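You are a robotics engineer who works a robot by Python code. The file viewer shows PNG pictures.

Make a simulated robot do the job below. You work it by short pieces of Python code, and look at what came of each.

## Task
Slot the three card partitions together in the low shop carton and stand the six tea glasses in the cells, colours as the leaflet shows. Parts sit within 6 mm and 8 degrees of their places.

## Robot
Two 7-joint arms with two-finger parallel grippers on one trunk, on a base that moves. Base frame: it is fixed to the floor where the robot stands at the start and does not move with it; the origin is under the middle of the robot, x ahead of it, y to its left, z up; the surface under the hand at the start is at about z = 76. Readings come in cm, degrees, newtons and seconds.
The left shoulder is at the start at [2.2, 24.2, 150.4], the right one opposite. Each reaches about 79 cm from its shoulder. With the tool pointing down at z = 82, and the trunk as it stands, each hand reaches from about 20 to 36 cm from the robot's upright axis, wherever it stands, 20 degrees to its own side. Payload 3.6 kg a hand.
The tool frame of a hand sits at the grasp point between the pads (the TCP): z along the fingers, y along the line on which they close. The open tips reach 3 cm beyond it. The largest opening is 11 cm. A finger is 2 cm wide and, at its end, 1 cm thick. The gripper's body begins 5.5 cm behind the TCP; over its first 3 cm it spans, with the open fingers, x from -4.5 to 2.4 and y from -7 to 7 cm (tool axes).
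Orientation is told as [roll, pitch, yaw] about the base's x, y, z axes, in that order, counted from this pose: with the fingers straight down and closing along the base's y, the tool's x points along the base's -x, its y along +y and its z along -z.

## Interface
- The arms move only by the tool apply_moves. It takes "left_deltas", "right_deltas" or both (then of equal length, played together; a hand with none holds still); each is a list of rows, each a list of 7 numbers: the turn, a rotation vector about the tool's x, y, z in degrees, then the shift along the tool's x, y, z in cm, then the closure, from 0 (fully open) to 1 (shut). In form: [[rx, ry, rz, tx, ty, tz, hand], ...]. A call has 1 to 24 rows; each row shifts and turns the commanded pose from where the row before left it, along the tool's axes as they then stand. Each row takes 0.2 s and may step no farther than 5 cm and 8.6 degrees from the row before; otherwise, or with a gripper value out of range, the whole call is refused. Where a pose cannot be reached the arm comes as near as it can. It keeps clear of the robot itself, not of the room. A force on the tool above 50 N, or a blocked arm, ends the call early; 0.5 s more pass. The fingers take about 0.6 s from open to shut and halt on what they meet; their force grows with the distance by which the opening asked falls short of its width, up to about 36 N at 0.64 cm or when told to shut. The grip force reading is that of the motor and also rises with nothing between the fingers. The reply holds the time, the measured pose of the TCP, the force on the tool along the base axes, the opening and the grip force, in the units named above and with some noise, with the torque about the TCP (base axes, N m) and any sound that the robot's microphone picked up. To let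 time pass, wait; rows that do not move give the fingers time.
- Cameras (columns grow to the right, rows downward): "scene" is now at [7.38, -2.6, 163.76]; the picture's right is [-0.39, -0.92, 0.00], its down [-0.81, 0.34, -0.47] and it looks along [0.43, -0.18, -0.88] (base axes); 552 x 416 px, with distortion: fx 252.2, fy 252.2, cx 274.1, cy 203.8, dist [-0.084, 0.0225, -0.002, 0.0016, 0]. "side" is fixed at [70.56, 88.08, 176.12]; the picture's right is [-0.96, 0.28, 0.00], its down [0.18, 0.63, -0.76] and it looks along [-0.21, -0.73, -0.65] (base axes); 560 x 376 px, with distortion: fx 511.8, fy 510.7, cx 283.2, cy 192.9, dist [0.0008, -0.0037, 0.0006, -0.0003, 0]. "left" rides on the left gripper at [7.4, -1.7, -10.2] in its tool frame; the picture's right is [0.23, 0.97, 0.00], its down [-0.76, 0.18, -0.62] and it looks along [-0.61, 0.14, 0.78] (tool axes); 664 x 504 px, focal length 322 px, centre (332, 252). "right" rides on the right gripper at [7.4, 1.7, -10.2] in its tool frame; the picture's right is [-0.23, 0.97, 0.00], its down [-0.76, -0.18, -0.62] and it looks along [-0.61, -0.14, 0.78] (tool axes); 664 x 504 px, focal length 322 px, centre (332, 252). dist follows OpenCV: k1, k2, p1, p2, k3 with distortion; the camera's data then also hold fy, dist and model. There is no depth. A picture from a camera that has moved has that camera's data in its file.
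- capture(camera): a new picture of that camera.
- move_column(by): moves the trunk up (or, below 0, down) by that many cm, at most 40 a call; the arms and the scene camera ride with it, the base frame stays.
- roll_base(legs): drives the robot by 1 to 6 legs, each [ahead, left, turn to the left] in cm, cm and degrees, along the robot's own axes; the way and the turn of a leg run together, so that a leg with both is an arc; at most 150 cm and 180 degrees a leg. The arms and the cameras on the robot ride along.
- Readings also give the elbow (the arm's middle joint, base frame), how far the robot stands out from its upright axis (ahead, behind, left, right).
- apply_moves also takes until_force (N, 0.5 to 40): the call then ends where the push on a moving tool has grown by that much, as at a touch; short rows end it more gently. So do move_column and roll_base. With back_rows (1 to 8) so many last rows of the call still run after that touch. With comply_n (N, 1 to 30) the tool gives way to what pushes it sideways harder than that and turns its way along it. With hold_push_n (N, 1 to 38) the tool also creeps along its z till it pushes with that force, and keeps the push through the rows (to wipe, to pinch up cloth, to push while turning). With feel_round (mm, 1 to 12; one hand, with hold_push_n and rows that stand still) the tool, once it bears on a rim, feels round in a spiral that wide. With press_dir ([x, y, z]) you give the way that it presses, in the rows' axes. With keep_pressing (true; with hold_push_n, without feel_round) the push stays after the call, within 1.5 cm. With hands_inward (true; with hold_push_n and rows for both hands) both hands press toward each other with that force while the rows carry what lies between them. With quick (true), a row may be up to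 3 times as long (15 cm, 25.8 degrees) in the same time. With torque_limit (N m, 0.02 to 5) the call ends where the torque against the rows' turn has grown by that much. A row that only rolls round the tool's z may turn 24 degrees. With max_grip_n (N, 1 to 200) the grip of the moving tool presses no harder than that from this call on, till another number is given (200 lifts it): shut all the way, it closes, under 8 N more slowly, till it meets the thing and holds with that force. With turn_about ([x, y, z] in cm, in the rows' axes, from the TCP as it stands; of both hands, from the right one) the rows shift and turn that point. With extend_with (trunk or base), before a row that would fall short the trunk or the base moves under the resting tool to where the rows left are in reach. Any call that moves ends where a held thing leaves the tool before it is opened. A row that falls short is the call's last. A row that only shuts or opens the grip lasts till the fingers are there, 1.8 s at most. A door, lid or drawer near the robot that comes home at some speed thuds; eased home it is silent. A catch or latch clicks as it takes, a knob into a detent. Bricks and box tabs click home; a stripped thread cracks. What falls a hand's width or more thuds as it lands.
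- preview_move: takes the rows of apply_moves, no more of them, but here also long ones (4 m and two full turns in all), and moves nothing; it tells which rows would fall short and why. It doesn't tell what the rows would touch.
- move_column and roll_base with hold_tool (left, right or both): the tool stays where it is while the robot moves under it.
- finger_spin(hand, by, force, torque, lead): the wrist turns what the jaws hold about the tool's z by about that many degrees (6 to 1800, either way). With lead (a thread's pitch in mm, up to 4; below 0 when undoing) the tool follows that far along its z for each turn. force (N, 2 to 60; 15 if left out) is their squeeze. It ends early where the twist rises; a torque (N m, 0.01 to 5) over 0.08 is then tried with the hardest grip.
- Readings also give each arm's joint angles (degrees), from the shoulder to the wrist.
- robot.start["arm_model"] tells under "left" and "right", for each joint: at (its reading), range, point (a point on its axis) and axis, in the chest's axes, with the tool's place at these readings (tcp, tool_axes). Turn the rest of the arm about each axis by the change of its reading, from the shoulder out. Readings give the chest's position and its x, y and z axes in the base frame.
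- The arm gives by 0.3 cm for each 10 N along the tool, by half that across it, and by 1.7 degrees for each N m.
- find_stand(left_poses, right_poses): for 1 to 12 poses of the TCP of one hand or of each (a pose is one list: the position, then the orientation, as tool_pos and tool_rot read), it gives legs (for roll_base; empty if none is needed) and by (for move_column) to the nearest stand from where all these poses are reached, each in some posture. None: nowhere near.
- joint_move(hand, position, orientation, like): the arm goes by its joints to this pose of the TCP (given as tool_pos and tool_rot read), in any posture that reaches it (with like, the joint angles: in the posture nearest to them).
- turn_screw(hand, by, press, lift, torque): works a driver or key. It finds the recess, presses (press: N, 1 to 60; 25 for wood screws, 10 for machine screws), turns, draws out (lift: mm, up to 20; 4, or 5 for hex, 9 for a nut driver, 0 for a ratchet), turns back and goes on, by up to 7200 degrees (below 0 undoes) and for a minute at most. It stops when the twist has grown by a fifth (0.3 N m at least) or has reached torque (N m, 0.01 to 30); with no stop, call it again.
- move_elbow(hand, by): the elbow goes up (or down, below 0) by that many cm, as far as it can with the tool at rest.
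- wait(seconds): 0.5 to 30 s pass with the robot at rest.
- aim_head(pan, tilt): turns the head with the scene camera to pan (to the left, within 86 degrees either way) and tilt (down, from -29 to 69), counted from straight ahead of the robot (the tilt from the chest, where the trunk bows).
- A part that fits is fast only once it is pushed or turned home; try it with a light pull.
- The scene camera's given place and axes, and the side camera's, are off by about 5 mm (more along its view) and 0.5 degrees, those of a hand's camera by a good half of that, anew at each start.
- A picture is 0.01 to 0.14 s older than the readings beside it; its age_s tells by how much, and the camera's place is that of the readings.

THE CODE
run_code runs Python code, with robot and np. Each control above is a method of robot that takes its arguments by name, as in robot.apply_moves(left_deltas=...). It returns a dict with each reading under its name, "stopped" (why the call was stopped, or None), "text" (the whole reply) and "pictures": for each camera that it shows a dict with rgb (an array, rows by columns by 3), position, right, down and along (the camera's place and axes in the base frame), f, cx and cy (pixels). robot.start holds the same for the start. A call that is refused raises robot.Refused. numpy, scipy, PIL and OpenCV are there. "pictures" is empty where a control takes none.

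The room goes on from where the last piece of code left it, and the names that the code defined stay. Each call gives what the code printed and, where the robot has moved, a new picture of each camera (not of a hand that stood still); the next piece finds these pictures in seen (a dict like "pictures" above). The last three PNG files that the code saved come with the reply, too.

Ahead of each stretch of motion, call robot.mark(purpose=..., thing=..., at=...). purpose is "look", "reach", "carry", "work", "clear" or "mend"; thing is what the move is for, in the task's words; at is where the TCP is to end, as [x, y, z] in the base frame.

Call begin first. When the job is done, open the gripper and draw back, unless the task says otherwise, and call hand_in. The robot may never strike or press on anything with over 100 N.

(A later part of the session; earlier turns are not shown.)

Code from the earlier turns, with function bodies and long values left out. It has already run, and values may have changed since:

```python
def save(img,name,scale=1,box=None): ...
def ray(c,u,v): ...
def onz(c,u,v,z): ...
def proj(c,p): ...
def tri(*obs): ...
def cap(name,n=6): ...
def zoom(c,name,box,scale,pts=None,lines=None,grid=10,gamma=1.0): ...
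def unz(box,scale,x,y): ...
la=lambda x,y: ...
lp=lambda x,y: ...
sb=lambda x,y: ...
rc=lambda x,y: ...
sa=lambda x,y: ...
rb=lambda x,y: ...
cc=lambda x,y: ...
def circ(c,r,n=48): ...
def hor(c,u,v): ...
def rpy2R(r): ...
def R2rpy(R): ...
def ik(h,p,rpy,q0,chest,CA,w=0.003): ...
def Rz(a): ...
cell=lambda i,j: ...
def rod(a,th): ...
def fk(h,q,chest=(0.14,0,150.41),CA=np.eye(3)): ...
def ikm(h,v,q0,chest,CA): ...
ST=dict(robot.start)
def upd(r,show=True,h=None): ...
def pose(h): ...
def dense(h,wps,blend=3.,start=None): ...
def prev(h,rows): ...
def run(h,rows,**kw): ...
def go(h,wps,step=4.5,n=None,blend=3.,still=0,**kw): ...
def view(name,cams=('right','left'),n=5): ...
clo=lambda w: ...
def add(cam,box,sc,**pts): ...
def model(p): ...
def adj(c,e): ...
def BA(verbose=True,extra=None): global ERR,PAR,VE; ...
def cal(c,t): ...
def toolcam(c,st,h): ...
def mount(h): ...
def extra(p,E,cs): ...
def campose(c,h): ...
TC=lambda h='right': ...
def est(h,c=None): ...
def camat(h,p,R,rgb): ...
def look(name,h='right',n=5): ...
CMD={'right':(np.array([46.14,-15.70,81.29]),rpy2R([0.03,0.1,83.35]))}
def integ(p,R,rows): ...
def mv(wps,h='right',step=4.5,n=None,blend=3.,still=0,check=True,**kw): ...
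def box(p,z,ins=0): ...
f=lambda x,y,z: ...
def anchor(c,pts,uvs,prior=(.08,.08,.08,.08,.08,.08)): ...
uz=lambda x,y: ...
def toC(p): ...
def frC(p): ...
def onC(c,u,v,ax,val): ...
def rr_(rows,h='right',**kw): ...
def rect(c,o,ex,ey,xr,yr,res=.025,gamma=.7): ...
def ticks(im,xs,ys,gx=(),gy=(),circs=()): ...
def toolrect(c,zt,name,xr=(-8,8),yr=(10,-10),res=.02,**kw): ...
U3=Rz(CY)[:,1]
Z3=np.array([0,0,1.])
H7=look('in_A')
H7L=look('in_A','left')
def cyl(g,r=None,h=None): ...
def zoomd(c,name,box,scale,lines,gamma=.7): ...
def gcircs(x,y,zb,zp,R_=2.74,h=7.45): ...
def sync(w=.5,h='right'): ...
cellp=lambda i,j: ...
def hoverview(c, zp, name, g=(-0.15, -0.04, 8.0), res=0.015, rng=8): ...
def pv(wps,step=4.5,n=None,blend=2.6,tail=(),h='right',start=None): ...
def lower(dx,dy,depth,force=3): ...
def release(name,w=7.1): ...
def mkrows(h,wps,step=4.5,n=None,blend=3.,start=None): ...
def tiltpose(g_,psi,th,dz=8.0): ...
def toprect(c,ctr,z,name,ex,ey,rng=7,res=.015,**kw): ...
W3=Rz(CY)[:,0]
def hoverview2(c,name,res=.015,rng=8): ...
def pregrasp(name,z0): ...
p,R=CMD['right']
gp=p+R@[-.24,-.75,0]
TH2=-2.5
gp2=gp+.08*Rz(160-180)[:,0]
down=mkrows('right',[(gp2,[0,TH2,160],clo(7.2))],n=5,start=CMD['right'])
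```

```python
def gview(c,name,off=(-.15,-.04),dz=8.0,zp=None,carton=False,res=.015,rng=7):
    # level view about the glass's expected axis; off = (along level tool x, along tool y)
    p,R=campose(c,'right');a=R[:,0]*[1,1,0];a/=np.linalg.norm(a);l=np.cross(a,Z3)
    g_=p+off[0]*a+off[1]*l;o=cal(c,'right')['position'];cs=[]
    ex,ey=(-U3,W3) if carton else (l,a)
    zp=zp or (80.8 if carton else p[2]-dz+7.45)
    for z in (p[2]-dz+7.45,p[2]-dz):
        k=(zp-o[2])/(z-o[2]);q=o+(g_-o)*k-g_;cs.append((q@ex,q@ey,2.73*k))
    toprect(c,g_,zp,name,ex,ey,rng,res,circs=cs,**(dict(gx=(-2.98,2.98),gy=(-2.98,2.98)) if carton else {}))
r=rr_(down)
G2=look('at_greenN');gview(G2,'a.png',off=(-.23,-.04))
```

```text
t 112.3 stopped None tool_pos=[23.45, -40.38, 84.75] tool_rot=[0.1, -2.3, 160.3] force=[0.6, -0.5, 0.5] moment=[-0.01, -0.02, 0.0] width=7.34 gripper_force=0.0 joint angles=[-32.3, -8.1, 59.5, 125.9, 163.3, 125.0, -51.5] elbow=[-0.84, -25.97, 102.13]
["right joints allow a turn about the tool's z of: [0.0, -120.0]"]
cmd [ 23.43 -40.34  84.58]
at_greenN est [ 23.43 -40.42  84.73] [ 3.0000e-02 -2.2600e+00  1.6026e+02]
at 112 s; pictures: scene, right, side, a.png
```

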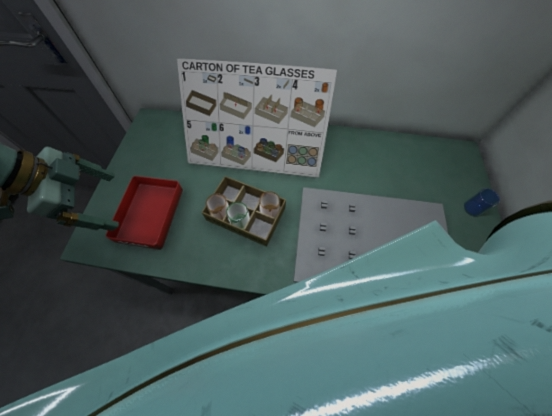

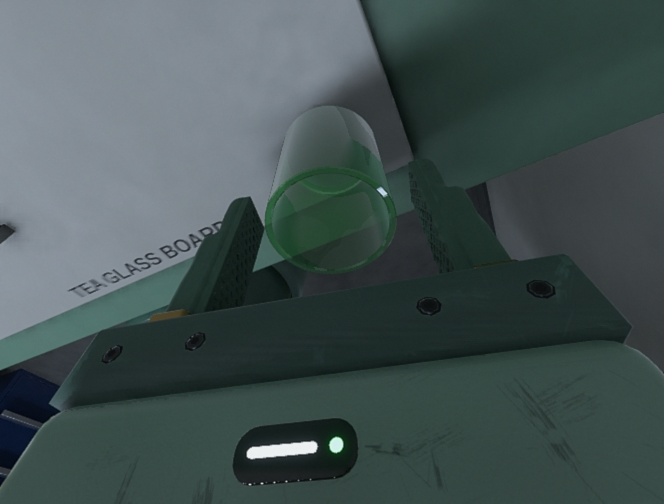

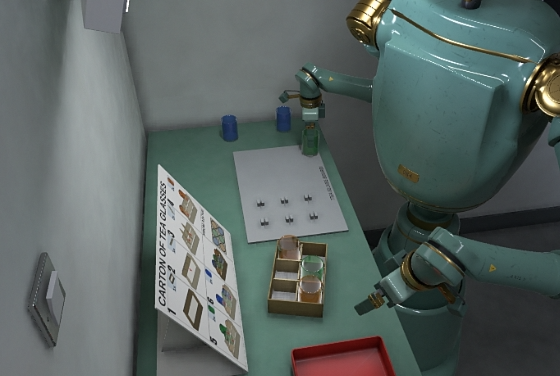

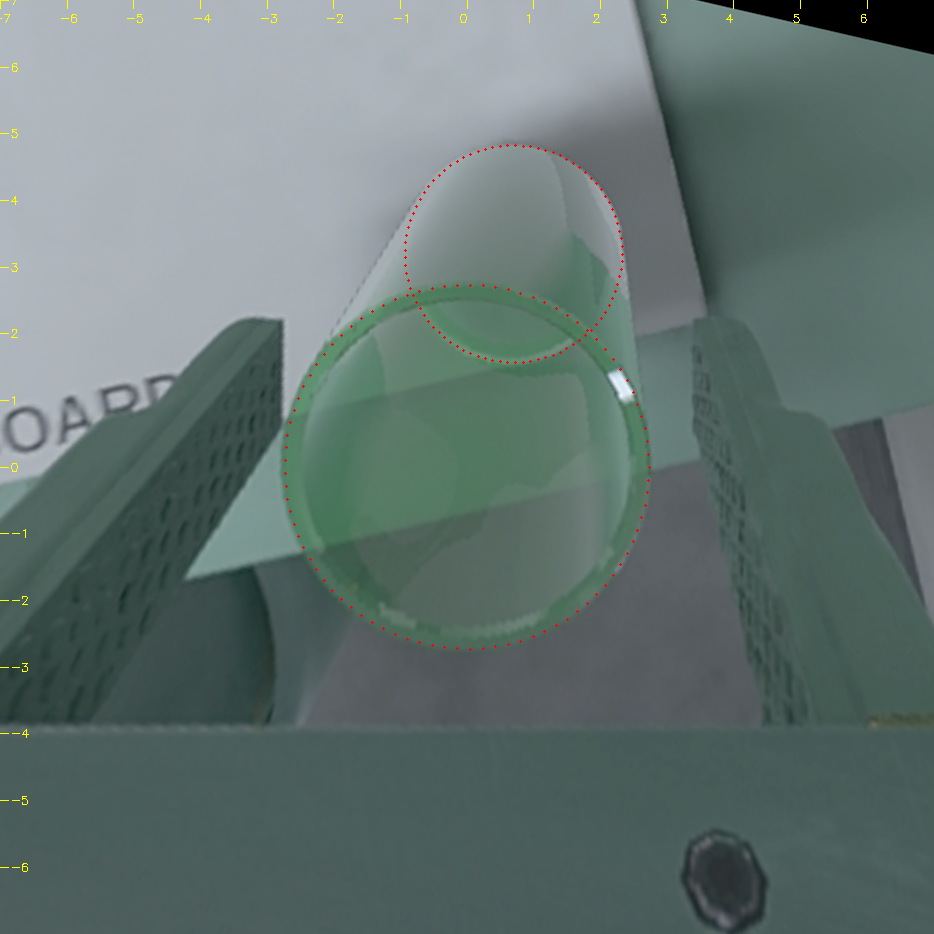

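```python
r=rr_([[0,0,0,0,0,0,1.]]);sync(.4)
yaw=202.4;TH2=-2.4
t=cellp(0,1)+[-.05,-.05,0]+.08*Rz(yaw-180)[:,0]
robot.mark(purpose='carry',thing='second green tea glass',at=(t+84.3*Z3).round(2).tolist())
p0=CMD['right'][0]
wps=[(p0+3.5*Z3+[.8,-.3,0],None),([40,-24,93.0],[0,TH2,180]),(t+93.8*Z3,[0,TH2,yaw]),(t+92.6*Z3,None)]
print(pv(wps,step=4.4,blend=2.2,tail=[[0,0,0,0,0,2.8,1.]]*3))
r=mv(wps,step=4.4,blend=2.2)
if r:
    G3=look('over_greenN_cell');gview(G3,'a.png',off=(-.23,-.04),carton=True,rng=9,res=.018)
```

```text
t 113.7 stopped None tool_pos=[23.6, -40.31, 84.68] tool_rot=[0.0, -2.3, 160.3] force=[0.0, 0.7, 1.7] moment=[0.03, 0.01, 0.0] width=5.42 gripper_force=13.4 joint angles=[-32.2, -7.9, 59.5, 125.7, 163.2, 125.1, -51.5] elbow=[-0.86, -26.19, 102.2]
["right joints allow a turn about the tool's z of: [0.0, -120.0]"]
cmd [ 23.43 -40.34  84.58]
(21, 'every row is in reach')
t 117.7 stopped None tool_pos=[46.86, 9.23, 92.49] tool_rot=[0.2, -2.6, -157.9] force=[0.3, 0.1, -0.6] moment=[0.01, -0.02, 0.0] width=5.39 gripper_force=13.5 joint angles=[36.6, 4.6, -34.2, 88.6, 140.1, 152.8, -24.4] elbow=[33.56, -14.16, 102.88]
["right joints allow a turn about the tool's z of: [110.0, -160.0]"]
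18 rows; cmd [46.68  9.46 92.6 ]
over_greenN_cell est [46.79  9.26 92.46] [   0.19   -2.53 -157.94]
at 118 s; pictures: scene, right, side, a.png
```

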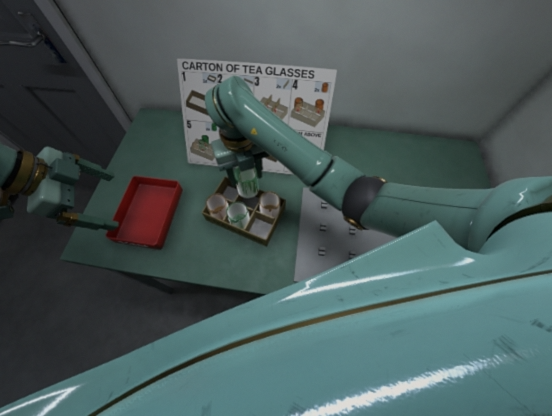

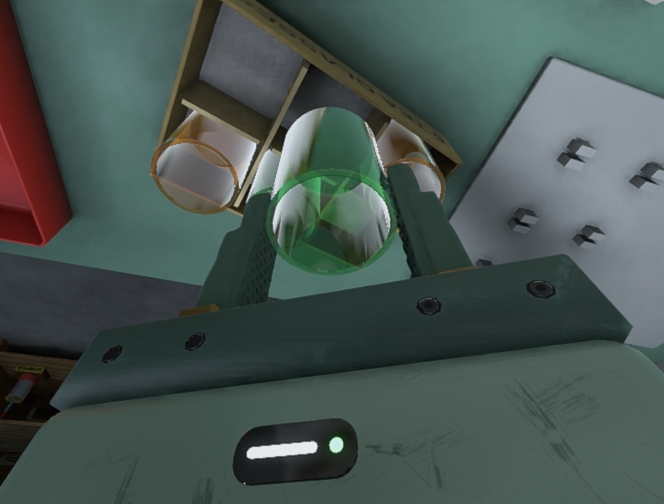

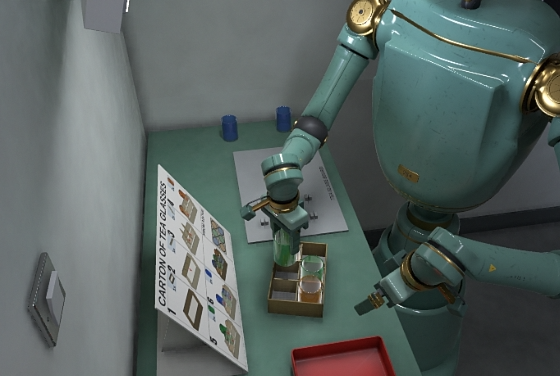

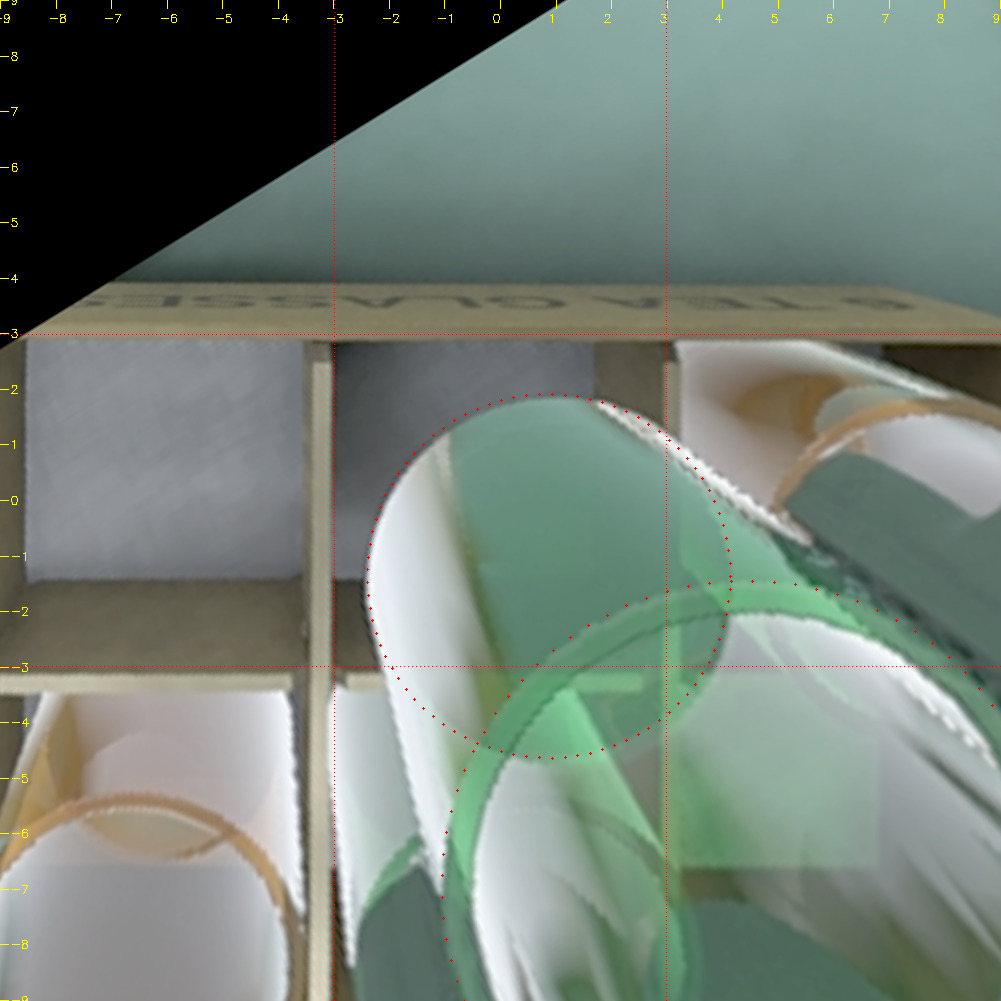

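```python
p0=CMD['right'][0]
r=mv([(p0-2.9*Z3+.04*U3-.08*W3,None)],step=1.4)
if r:
    G3=look('hover_greenN');gview(G3,'a.png',off=(-.23,-.04),carton=True,rng=7,res=.015)
```

```text
t 118.6 stopped None tool_pos=[46.61, 9.56, 89.7] tool_rot=[0.1, -2.7, -157.9] force=[0.1, -0.1, -1.7] moment=[-0.01, 0.0, 0.0] width=5.39 gripper_force=13.9 joint angles=[32.9, 1.1, -30.4, 85.1, 139.4, 145.0, -23.2] elbow=[31.19, -12.83, 102.06]
["right joints allow a turn about the tool's z of: [70.0, -160.0]"]
3 rows; cmd [46.63  9.53 89.7 ]
hover_greenN est [46.61  9.6  89.64] [ 8.0000e-02 -2.6500e+00 -1.5789e+02]
at 119 s; pictures: scene, right, side, a.png
```

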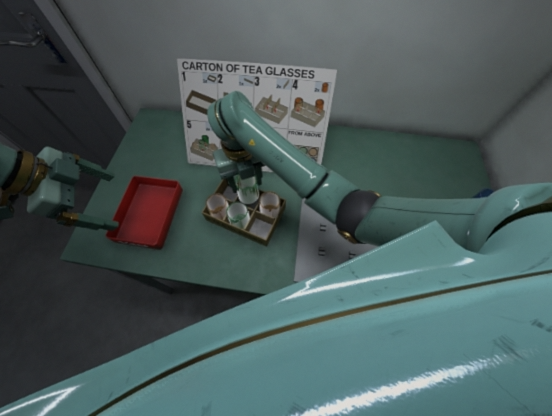

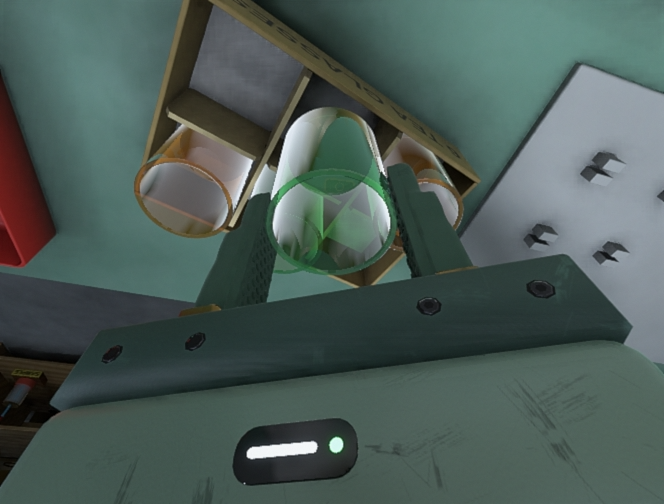

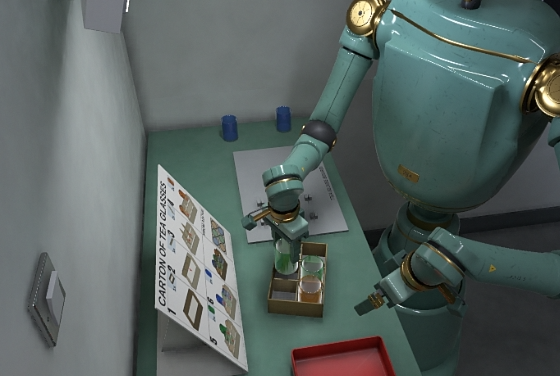

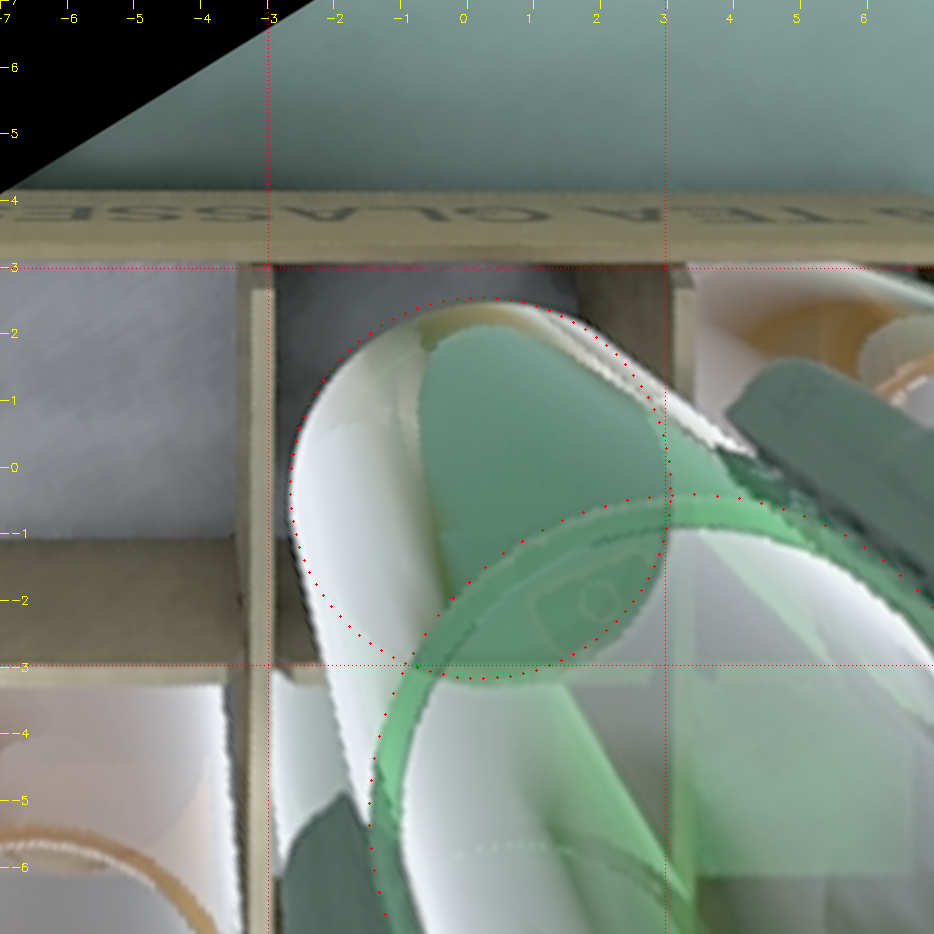

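```python
r=lower(.08,.1,5.7)
if r:
    G4=look('in_greenN');G4L=look('in_greenN','left')
    gview(G4,'a.png',off=(-.23,-.04),carton=True,zp=83.75,rng=9,res=.02)
    zoom(cal(G4L,'left'),'b.png',(200,90,400,280),5,gamma=.8)
```

```text
t 122.7 stopped stopped in row 18 (right hand): the force on the tool changed by as much as was asked; the commanded pose now lies on the row's line, as far along as the tool got tool_pos=[46.84, 9.47, 84.36] tool_rot=[0.3, -2.6, -157.9] force=[-0.8, 1.0, -1.2] moment=[-0.02, -0.03, -0.03] width=5.39 gripper_force=13.4 joint angles=[28.3, -4.3, -23.2, 76.9, 140.2, 129.2, -20.4] elbow=[28.16, -11.74, 101.08]
["right joints allow a turn about the tool's z of: [40.0, -170.0]", "stopped in row 18 (right hand): the force on the tool changed by as much as was asked; the commanded pose now lies on the row's line, as far along as the tool got"]
cmd [46.84  9.4  84.29]
in_greenN est [46.84  9.4  84.29] [   0.24   -2.62 -157.9 ]
in_greenN est [ 34.97  36.04 100.92] [-1.000e-02 -2.808e+01 -6.802e+01]
at 123 s; pictures: scene, right, side, a.png, b.png
```

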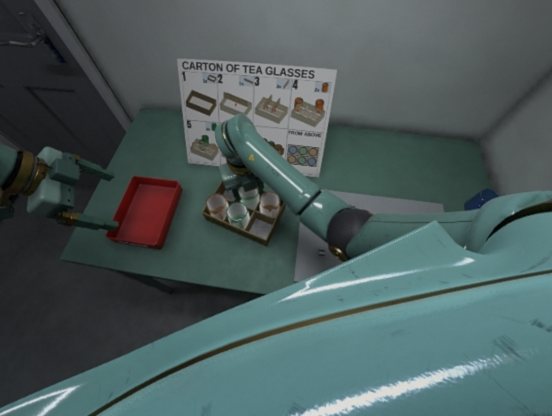

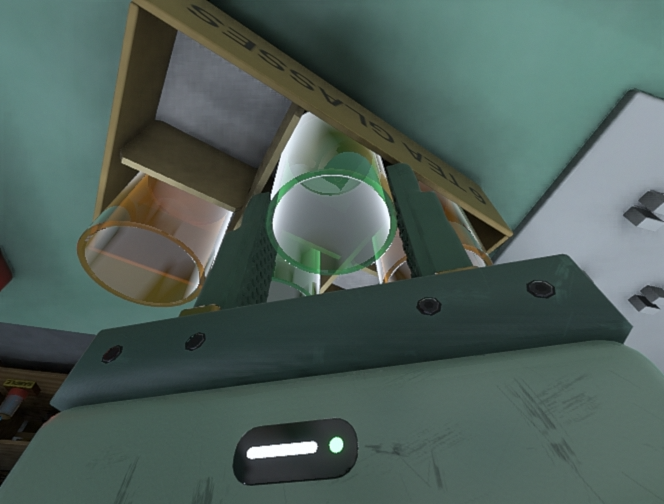

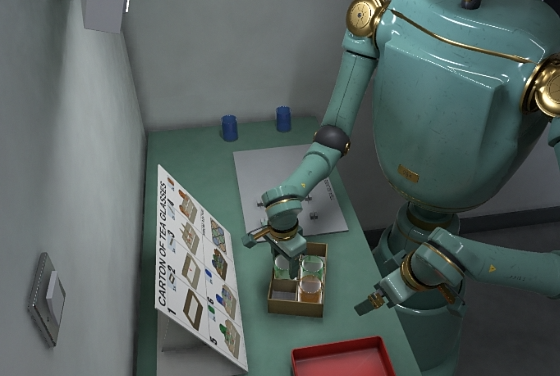

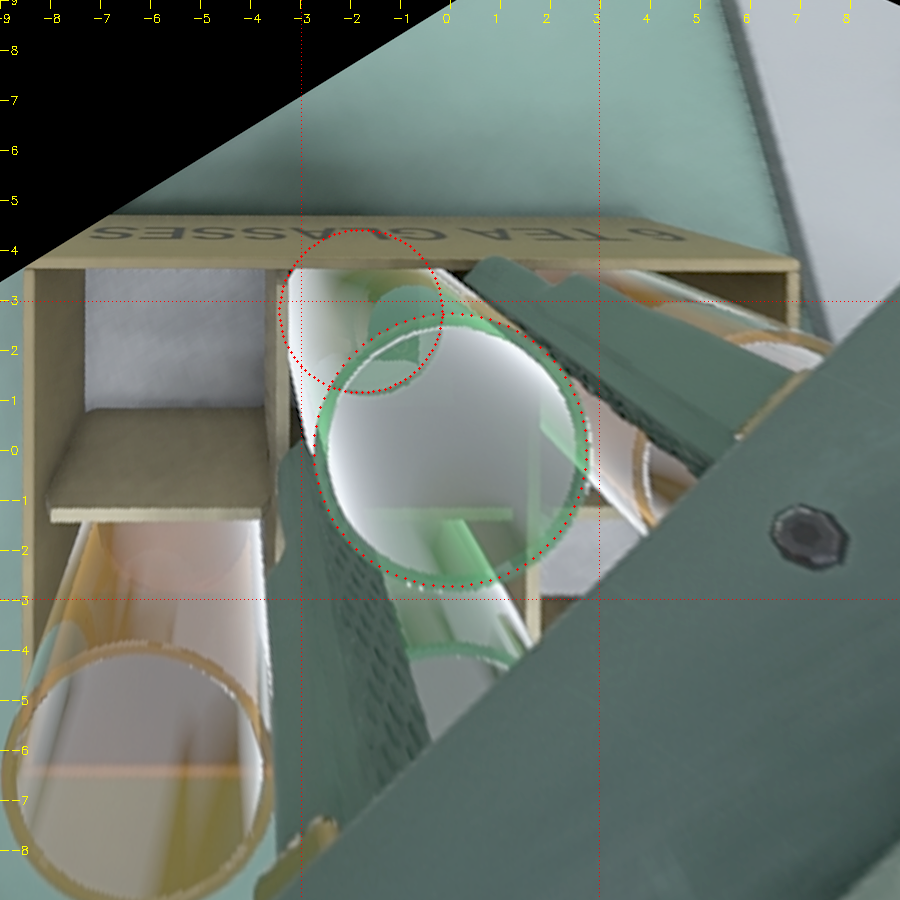

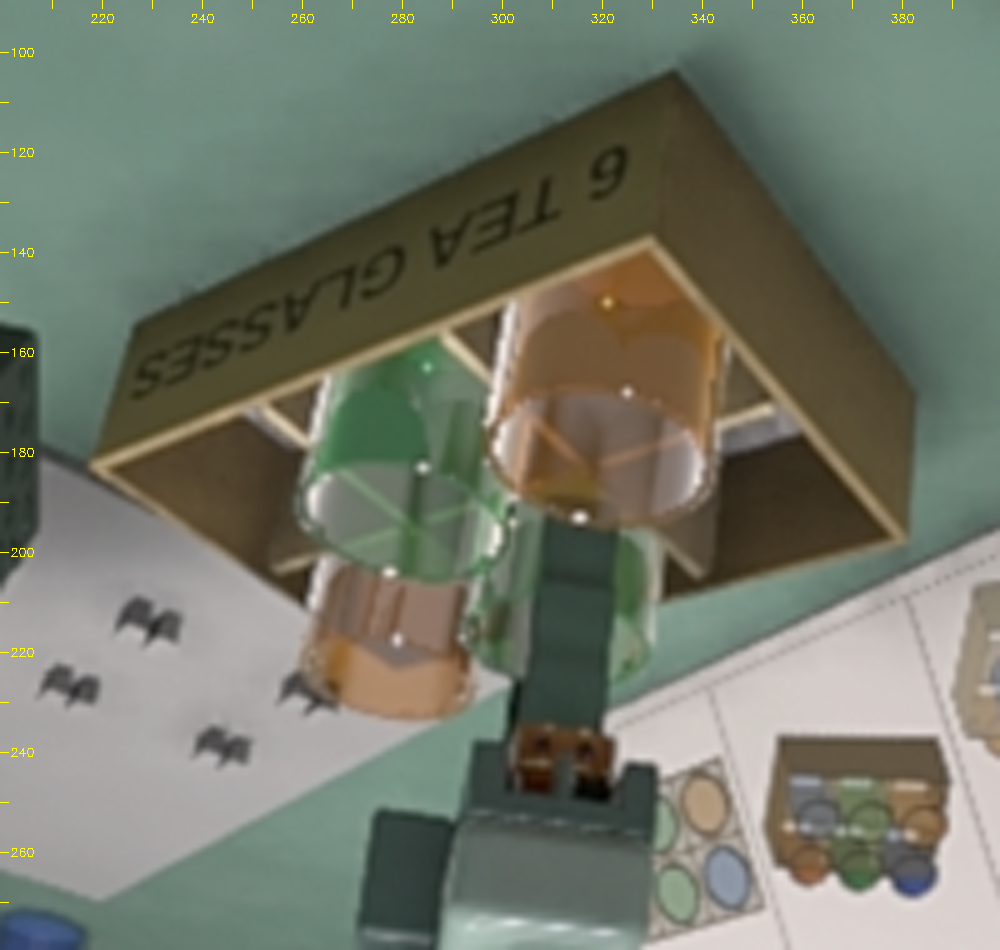

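```python
def handbox(p,R,xr,yr,z): return np.array([p+R@[x,y,z] for x,y in[(xr[0],yr[0]),(xr[1],yr[0]),(xr[1],yr[1]),(xr[0],yr[1]),(xr[0],yr[0])]])
p,R=campose(H7,'right')
zoom(cal(H7L,'left'),'a.png',(190,130,400,310),5,lines=[handbox(p,R,(-2.05,2.05),(-5.6,5.6),-5.5),handbox(p,R,(-2.4,2.4),(-5.6,5.6),-10)],gamma=.7)
sdn=cal(cap('side',6),'side');scn=cal(cap('scene',6),'scene');p,R=est('right')
Ls=[handbox(p,R,(-2.05,2.05),(-5.6,5.6),-5.5),circ(p+R@[0,0,-19],5.5)]
zoom(sdn,'b.png',(235,140,345,290),7,lines=Ls,gamma=.7)
zoom(scn,'c.png',(190,90,320,230),7,lines=Ls,gamma=.7)
```

```text
at 123 s; pictures: a.png, b.png, c.png
```

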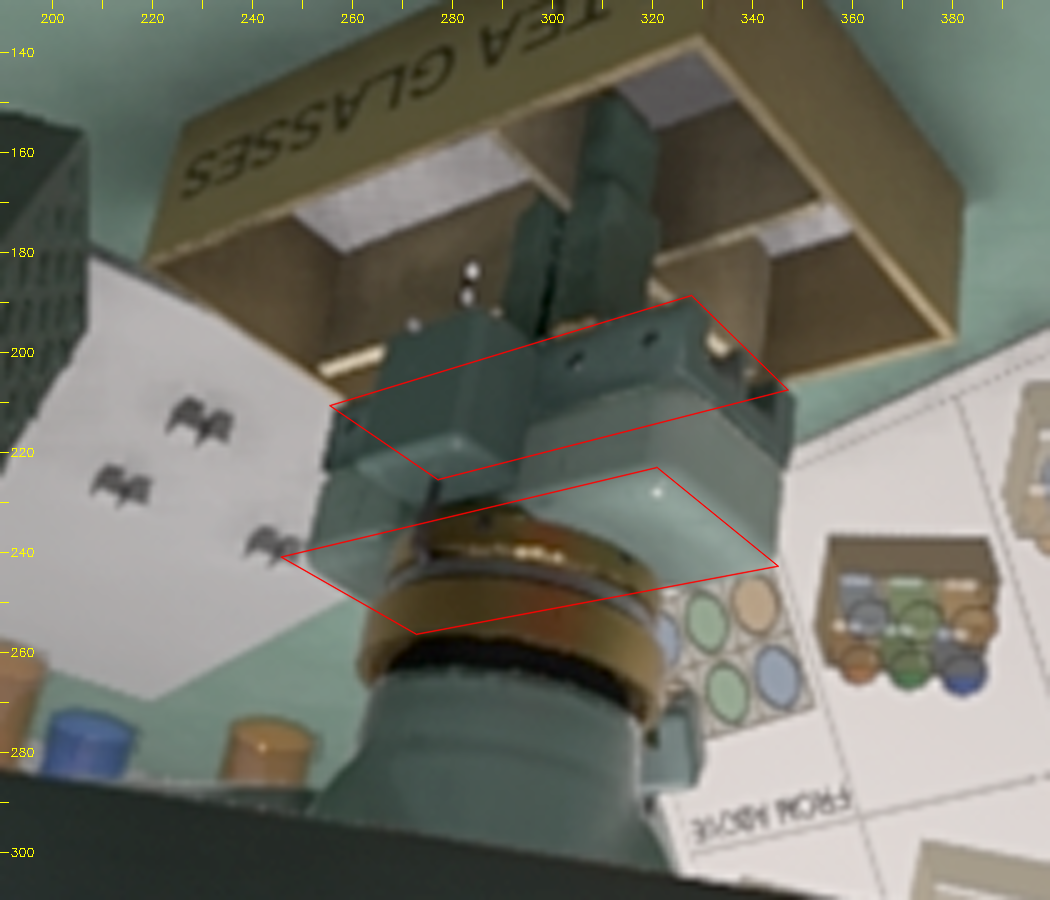

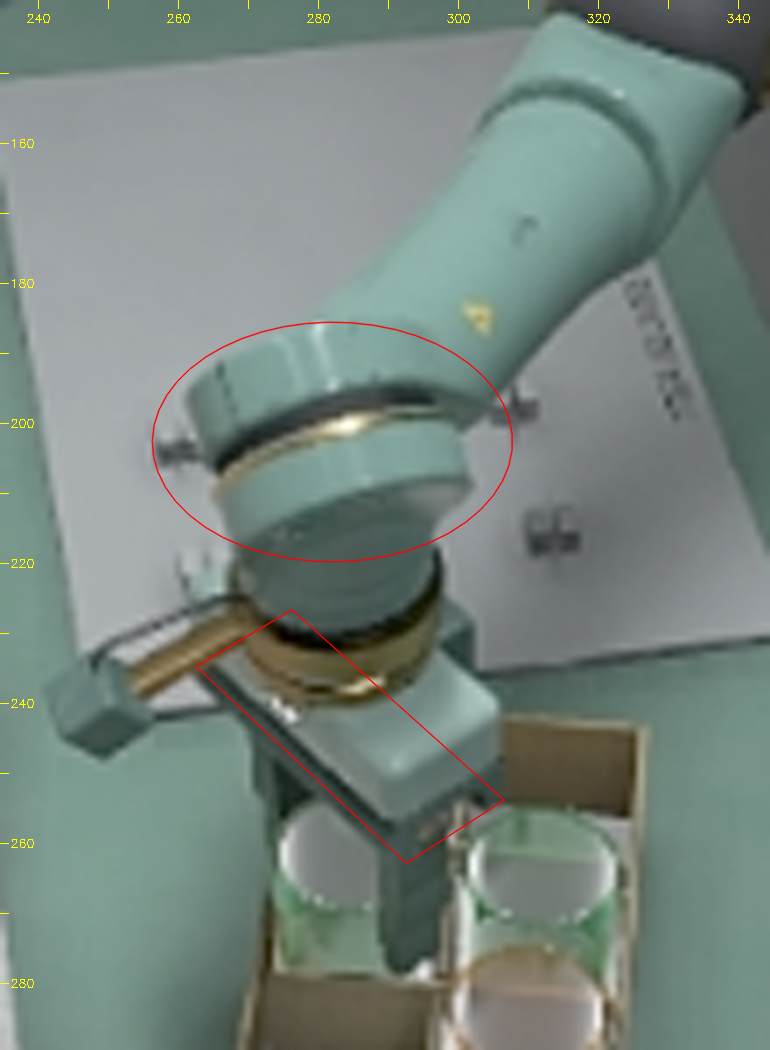

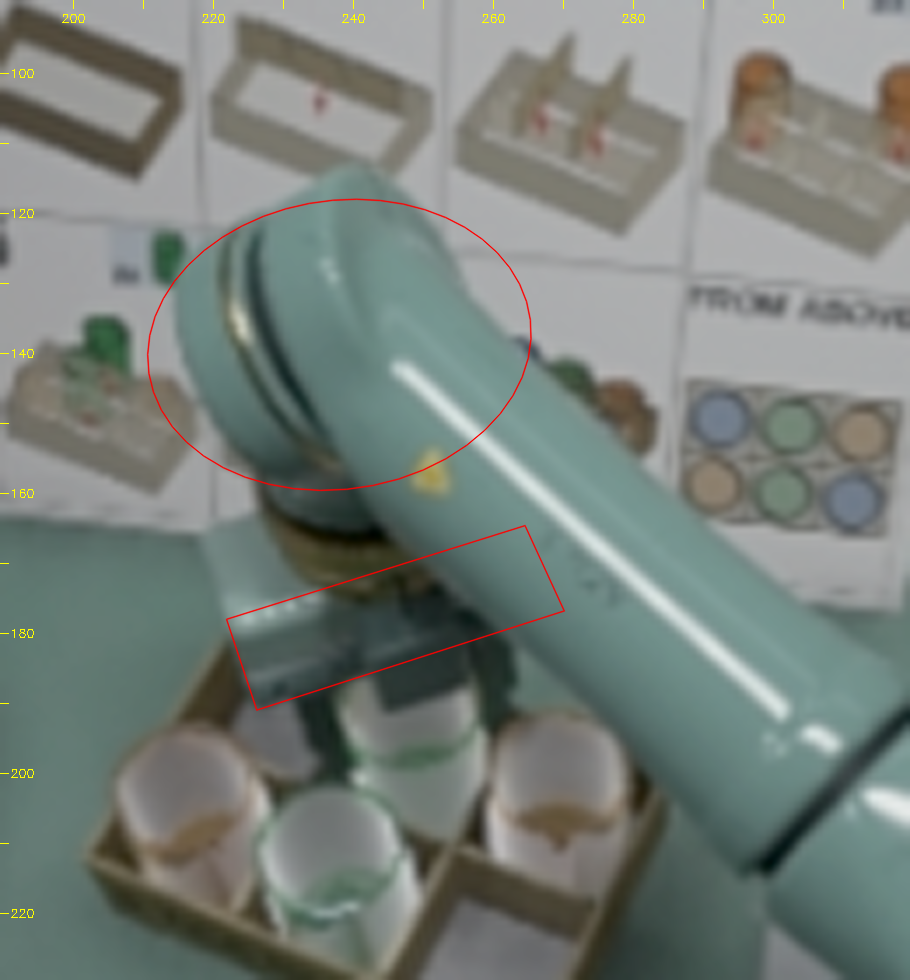

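```python
release('second green tea glass',6.7)
gp=np.array([46.7,-57.1,84.05])
robot.mark(purpose='reach',thing='first blue tea glass',at=gp.round(2).tolist())
p0=CMD['right'][0]
wps=[([p0[0],p0[1],90.2],None),([gp[0],gp[1],90.0],[0,0,173.45],clo(8.0)),([gp[0],gp[1],88.4],None)]
print(pv(wps,step=4.5,blend=2.0,tail=[[0,0,0,0,0,2.2,clo(8)]]*2))
r=mv(wps,step=4.5,blend=2.0)
if r:
    G1=pregrasp('over_blueA',76.05);G1L=look('over_blueA','left')
    zoom(cal(G1L,'left'),'b.png',(200,90,400,280),4,gamma=.8)
```

```text
t 123.3 stopped None tool_pos=[46.91, 9.57, 84.24] tool_rot=[0.2, -2.6, -157.4] force=[-0.8, 0.0, 0.0] moment=[-0.02, 0.0, 0.02] width=6.7 gripper_force=0.0 joint angles=[28.3, -4.3, -23.3, 76.8, 140.3, 129.1, -20.7] elbow=[28.16, -11.74, 101.08]
["right joints allow a turn about the tool's z of: [40.0, -170.0]"]
cmd [46.84  9.4  84.29]
(22, 'every row is in reach')
t 127.8 stopped None tool_pos=[46.67, -57.08, 88.2] tool_rot=[-0.1, 0.1, 173.3] force=[0.1, 0.0, 0.6] moment=[-0.03, -0.01, 0.02] width=7.89 gripper_force=0.0 joint angles=[8.8, 32.4, 66.6, 71.4, 141.7, 129.6, -84.2] elbow=[26.53, -36.81, 103.39]
["right joints allow a turn about the tool's z of: [280.0, -100.0]"]
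20 rows; cmd [ 46.7 -57.1  88.4]
over_blueA est [ 46.66 -57.15  88.13] [-1.3000e-01  1.3000e-01  1.7326e+02]
over_blueA est [ 34.98  36.04 100.93] [  0.   -28.07 -68.02]
at 128 s; pictures: scene, right, side, a.png, b.png
```

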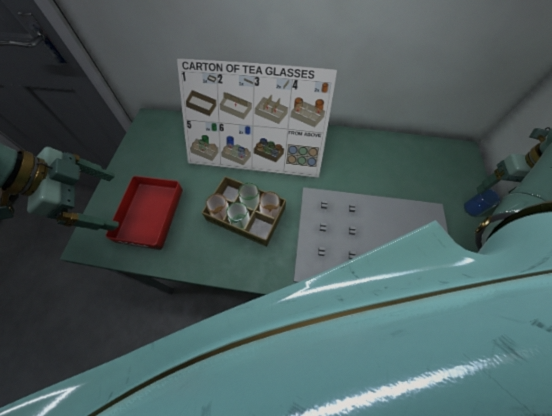

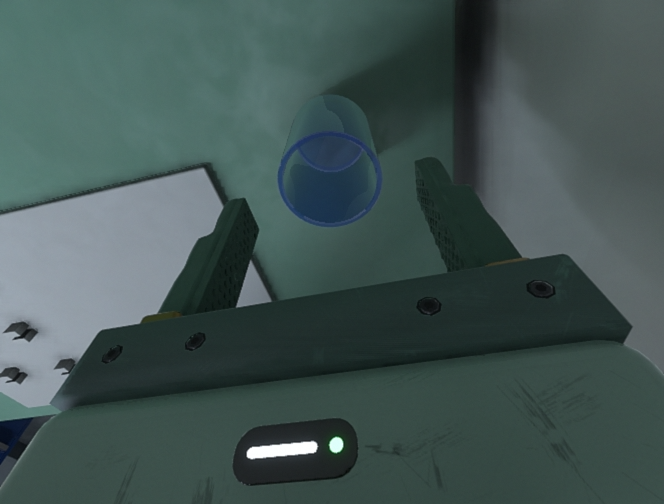

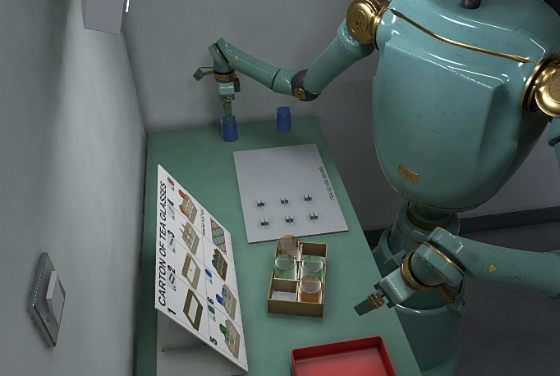

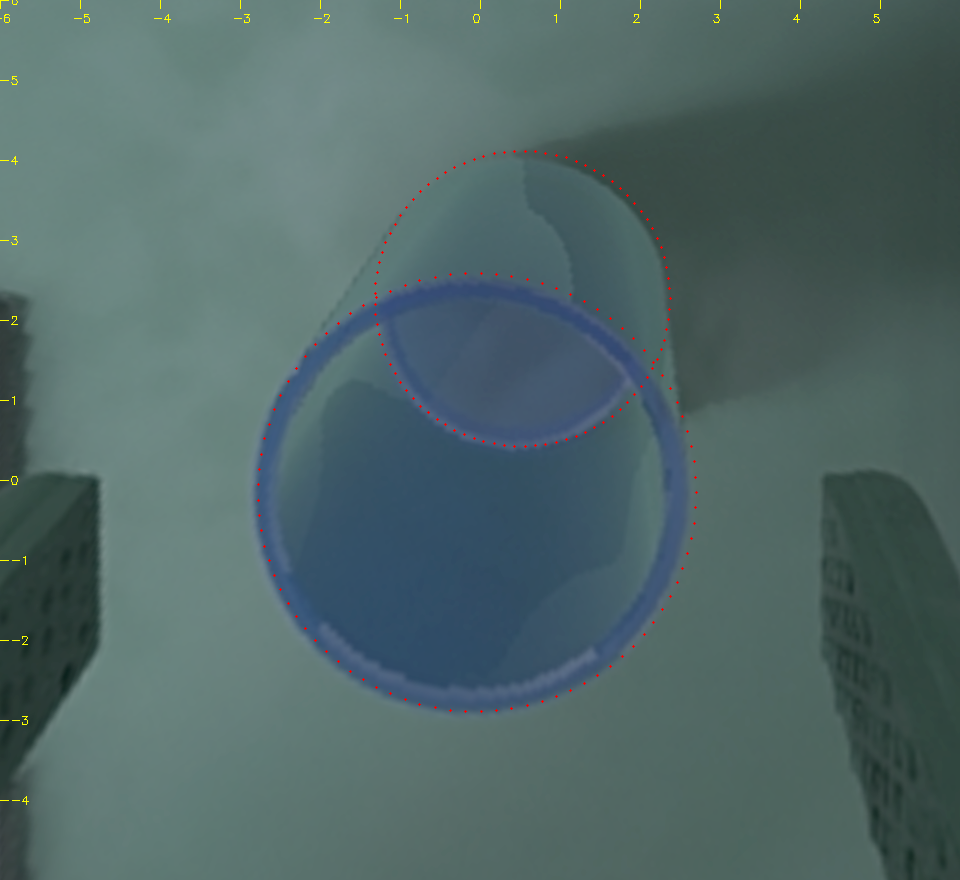

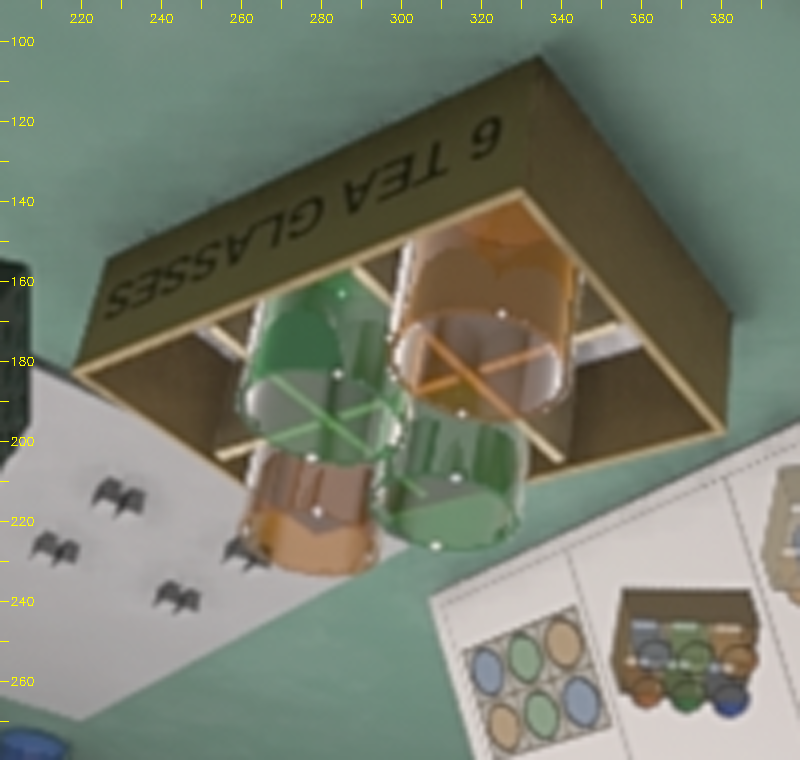

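```python
sync(.8)
p,R=CMD['right'];gp=p+R@[-.03,-.07,0];gp[2]=84.0
r=mv([(gp,[0,0,173.4],clo(6.6))],n=4)
r=rr_([[0,0,0,0,0,0,1.]]);sync(.3)
G2=look('grip_blueA');gview(G2,'b.png',res=.022)
assert 5.1<ST['right_width']<5.6
yaw=202.4
t=cellp(1,1)+[-.03,-.07,0]
robot.mark(purpose='carry',thing='first blue tea glass',at=(t+84.3*Z3).round(2).tolist())
p0=CMD['right'][0]
wps=[(p0+3.5*Z3+[0,.5,0],None),([47,-18,93.0],[0,0,188]),(t+93.8*Z3,[0,0,yaw]),(t+92.6*Z3,None)]
chk=pv(wps,step=4.5,blend=2.2,tail=[[0,0,0,0,0,2.8,1.]]*3);print(chk)
r=mv(wps,step=4.5,blend=2.2) if 'every row' in chk[1] else None
if r:
    G3=look('over_blueA_cell');gview(G3,'a.png',carton=True,rng=9,res=.018)
```

```text
t 129.0 stopped None tool_pos=[46.63, -57.03, 83.9] tool_rot=[-0.3, -0.1, 173.3] force=[-0.9, 0.3, 0.1] moment=[0.02, 0.02, 0.01] width=6.71 gripper_force=0.1 joint angles=[12.5, 30.3, 69.7, 64.6, 142.5, 118.3, -81.5] elbow=[27.27, -35.55, 102.8]
["right joints allow a turn about the tool's z of: [270.0, -100.0]"]
4 rows; cmd [ 46.65 -57.07  84.  ]
t 130.1 stopped None tool_pos=[46.64, -57.01, 83.9] tool_rot=[-0.2, -0.2, 173.3] force=[-1.1, 0.7, 1.7] moment=[-0.01, -0.01, -0.01] width=5.3 gripper_force=14.6 joint angles=[12.6, 30.3, 69.6, 64.6, 142.4, 118.3, -81.5] elbow=[27.27, -35.55, 102.8]
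["right joints allow a turn about the tool's z of: [270.0, -100.0]"]
cmd [ 46.65 -57.07  84.  ]
grip_blueA est [ 46.63 -57.    83.92] [-2.3000e-01 -1.7000e-01  1.7329e+02]
(24, 'every row is in reach')
t 134.7 stopped None tool_pos=[48.72, 15.2, 92.74] tool_rot=[-0.3, -0.2, -157.4] force=[0.1, -0.5, -1.3] moment=[0.03, -0.03, 0.0] width=5.3 gripper_force=13.8 joint angles=[39.2, -10.4, -23.7, 74.3, 130.4, 142.3, -27.0] elbow=[30.99, -6.31, 104.54]
["right joints allow a turn about the tool's z of: [30.0, -170.0]"]
21 rows; cmd [49.03 15.18 92.6 ]
over_blueA_cell est [48.65 15.12 92.69] [-3.5000e-01 -1.2000e-01 -1.5738e+02]
at 135 s; pictures: scene, right, side, b.png, a.png
```

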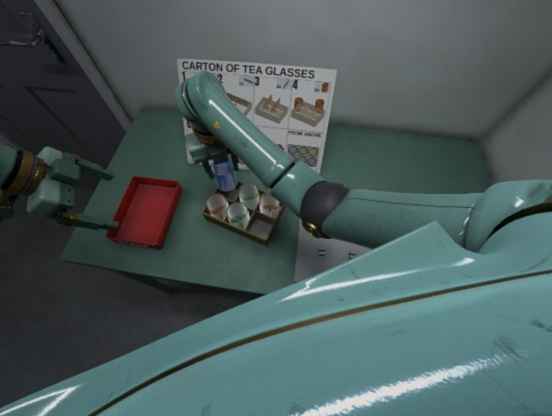

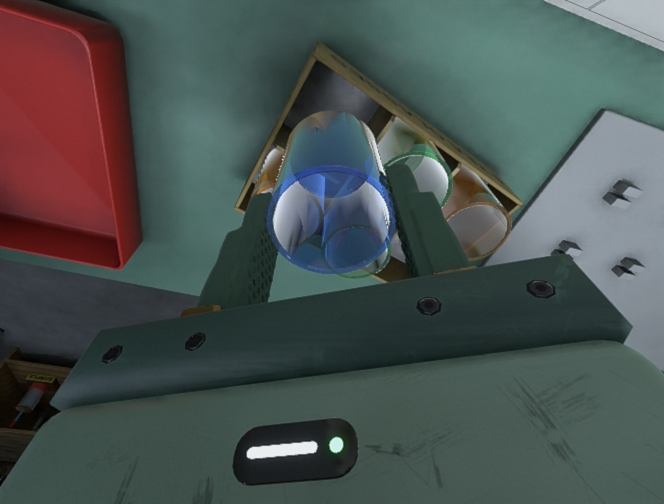

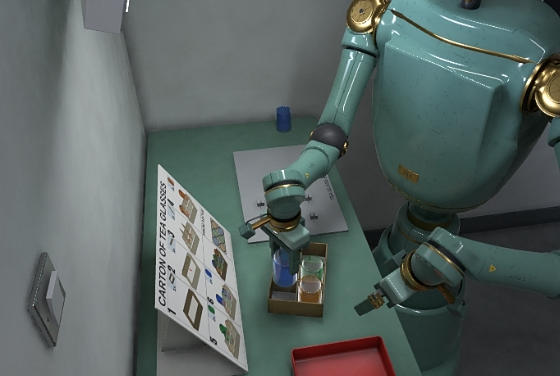

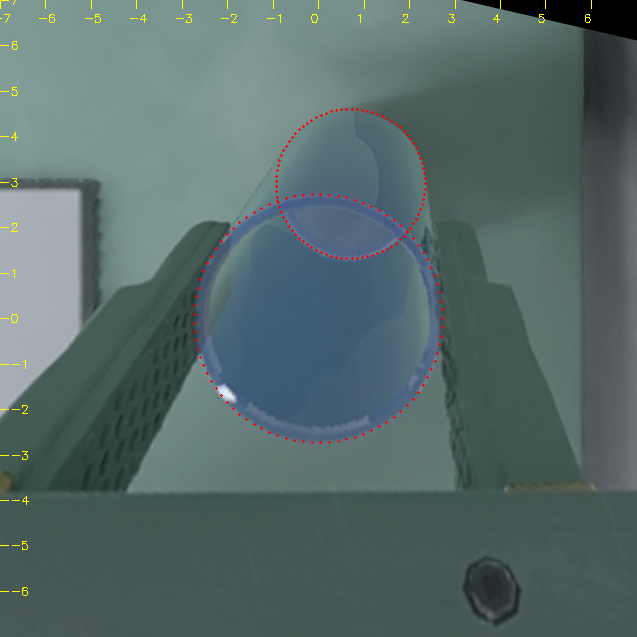

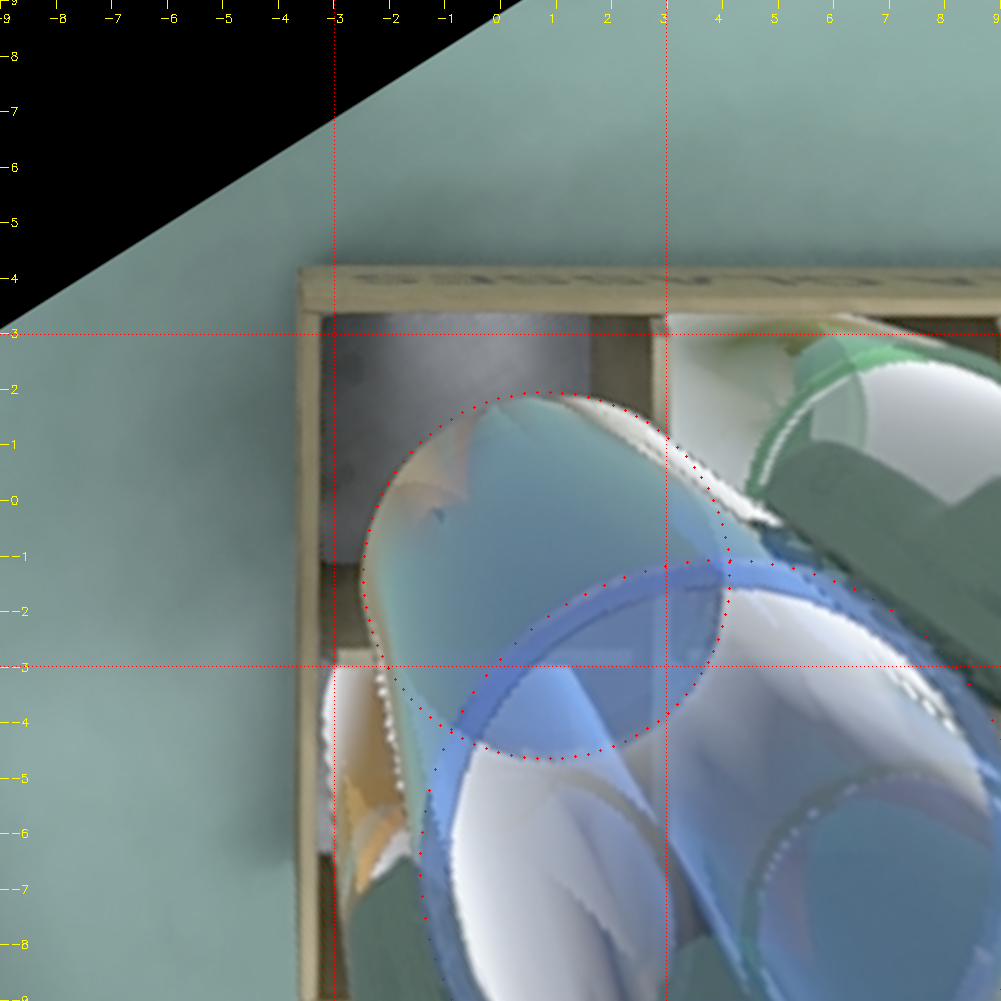

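```python
sync(.8)
p0=CMD['right'][0]
r=mv([(p0-.8*Z3+.23*U3+.33*W3,None),(p0-3.0*Z3+.23*U3+.33*W3,None)],step=1.4,blend=.3)
if r:
    G3=look('hover_blueA');gview(G3,'a.png',carton=True,rng=7,res=.015)
```

```text
t 136.0 stopped None tool_pos=[49.09, 15.25, 89.69] tool_rot=[-0.3, -0.3, -157.3] force=[1.1, 0.9, -1.5] moment=[0.01, 0.01, -0.02] width=5.3 gripper_force=14.1 joint angles=[37.5, -13.2, -19.0, 69.0, 131.9, 131.9, -23.9] elbow=[29.72, -5.81, 104.4]
["right joints allow a turn about the tool's z of: [20.0, -170.0]"]
4 rows; cmd [49.12 15.22 89.67]
hover_blueA est [49.02 15.17 89.63] [  -0.29   -0.28 -157.31]
at 136 s; pictures: scene, right, side, a.png
```

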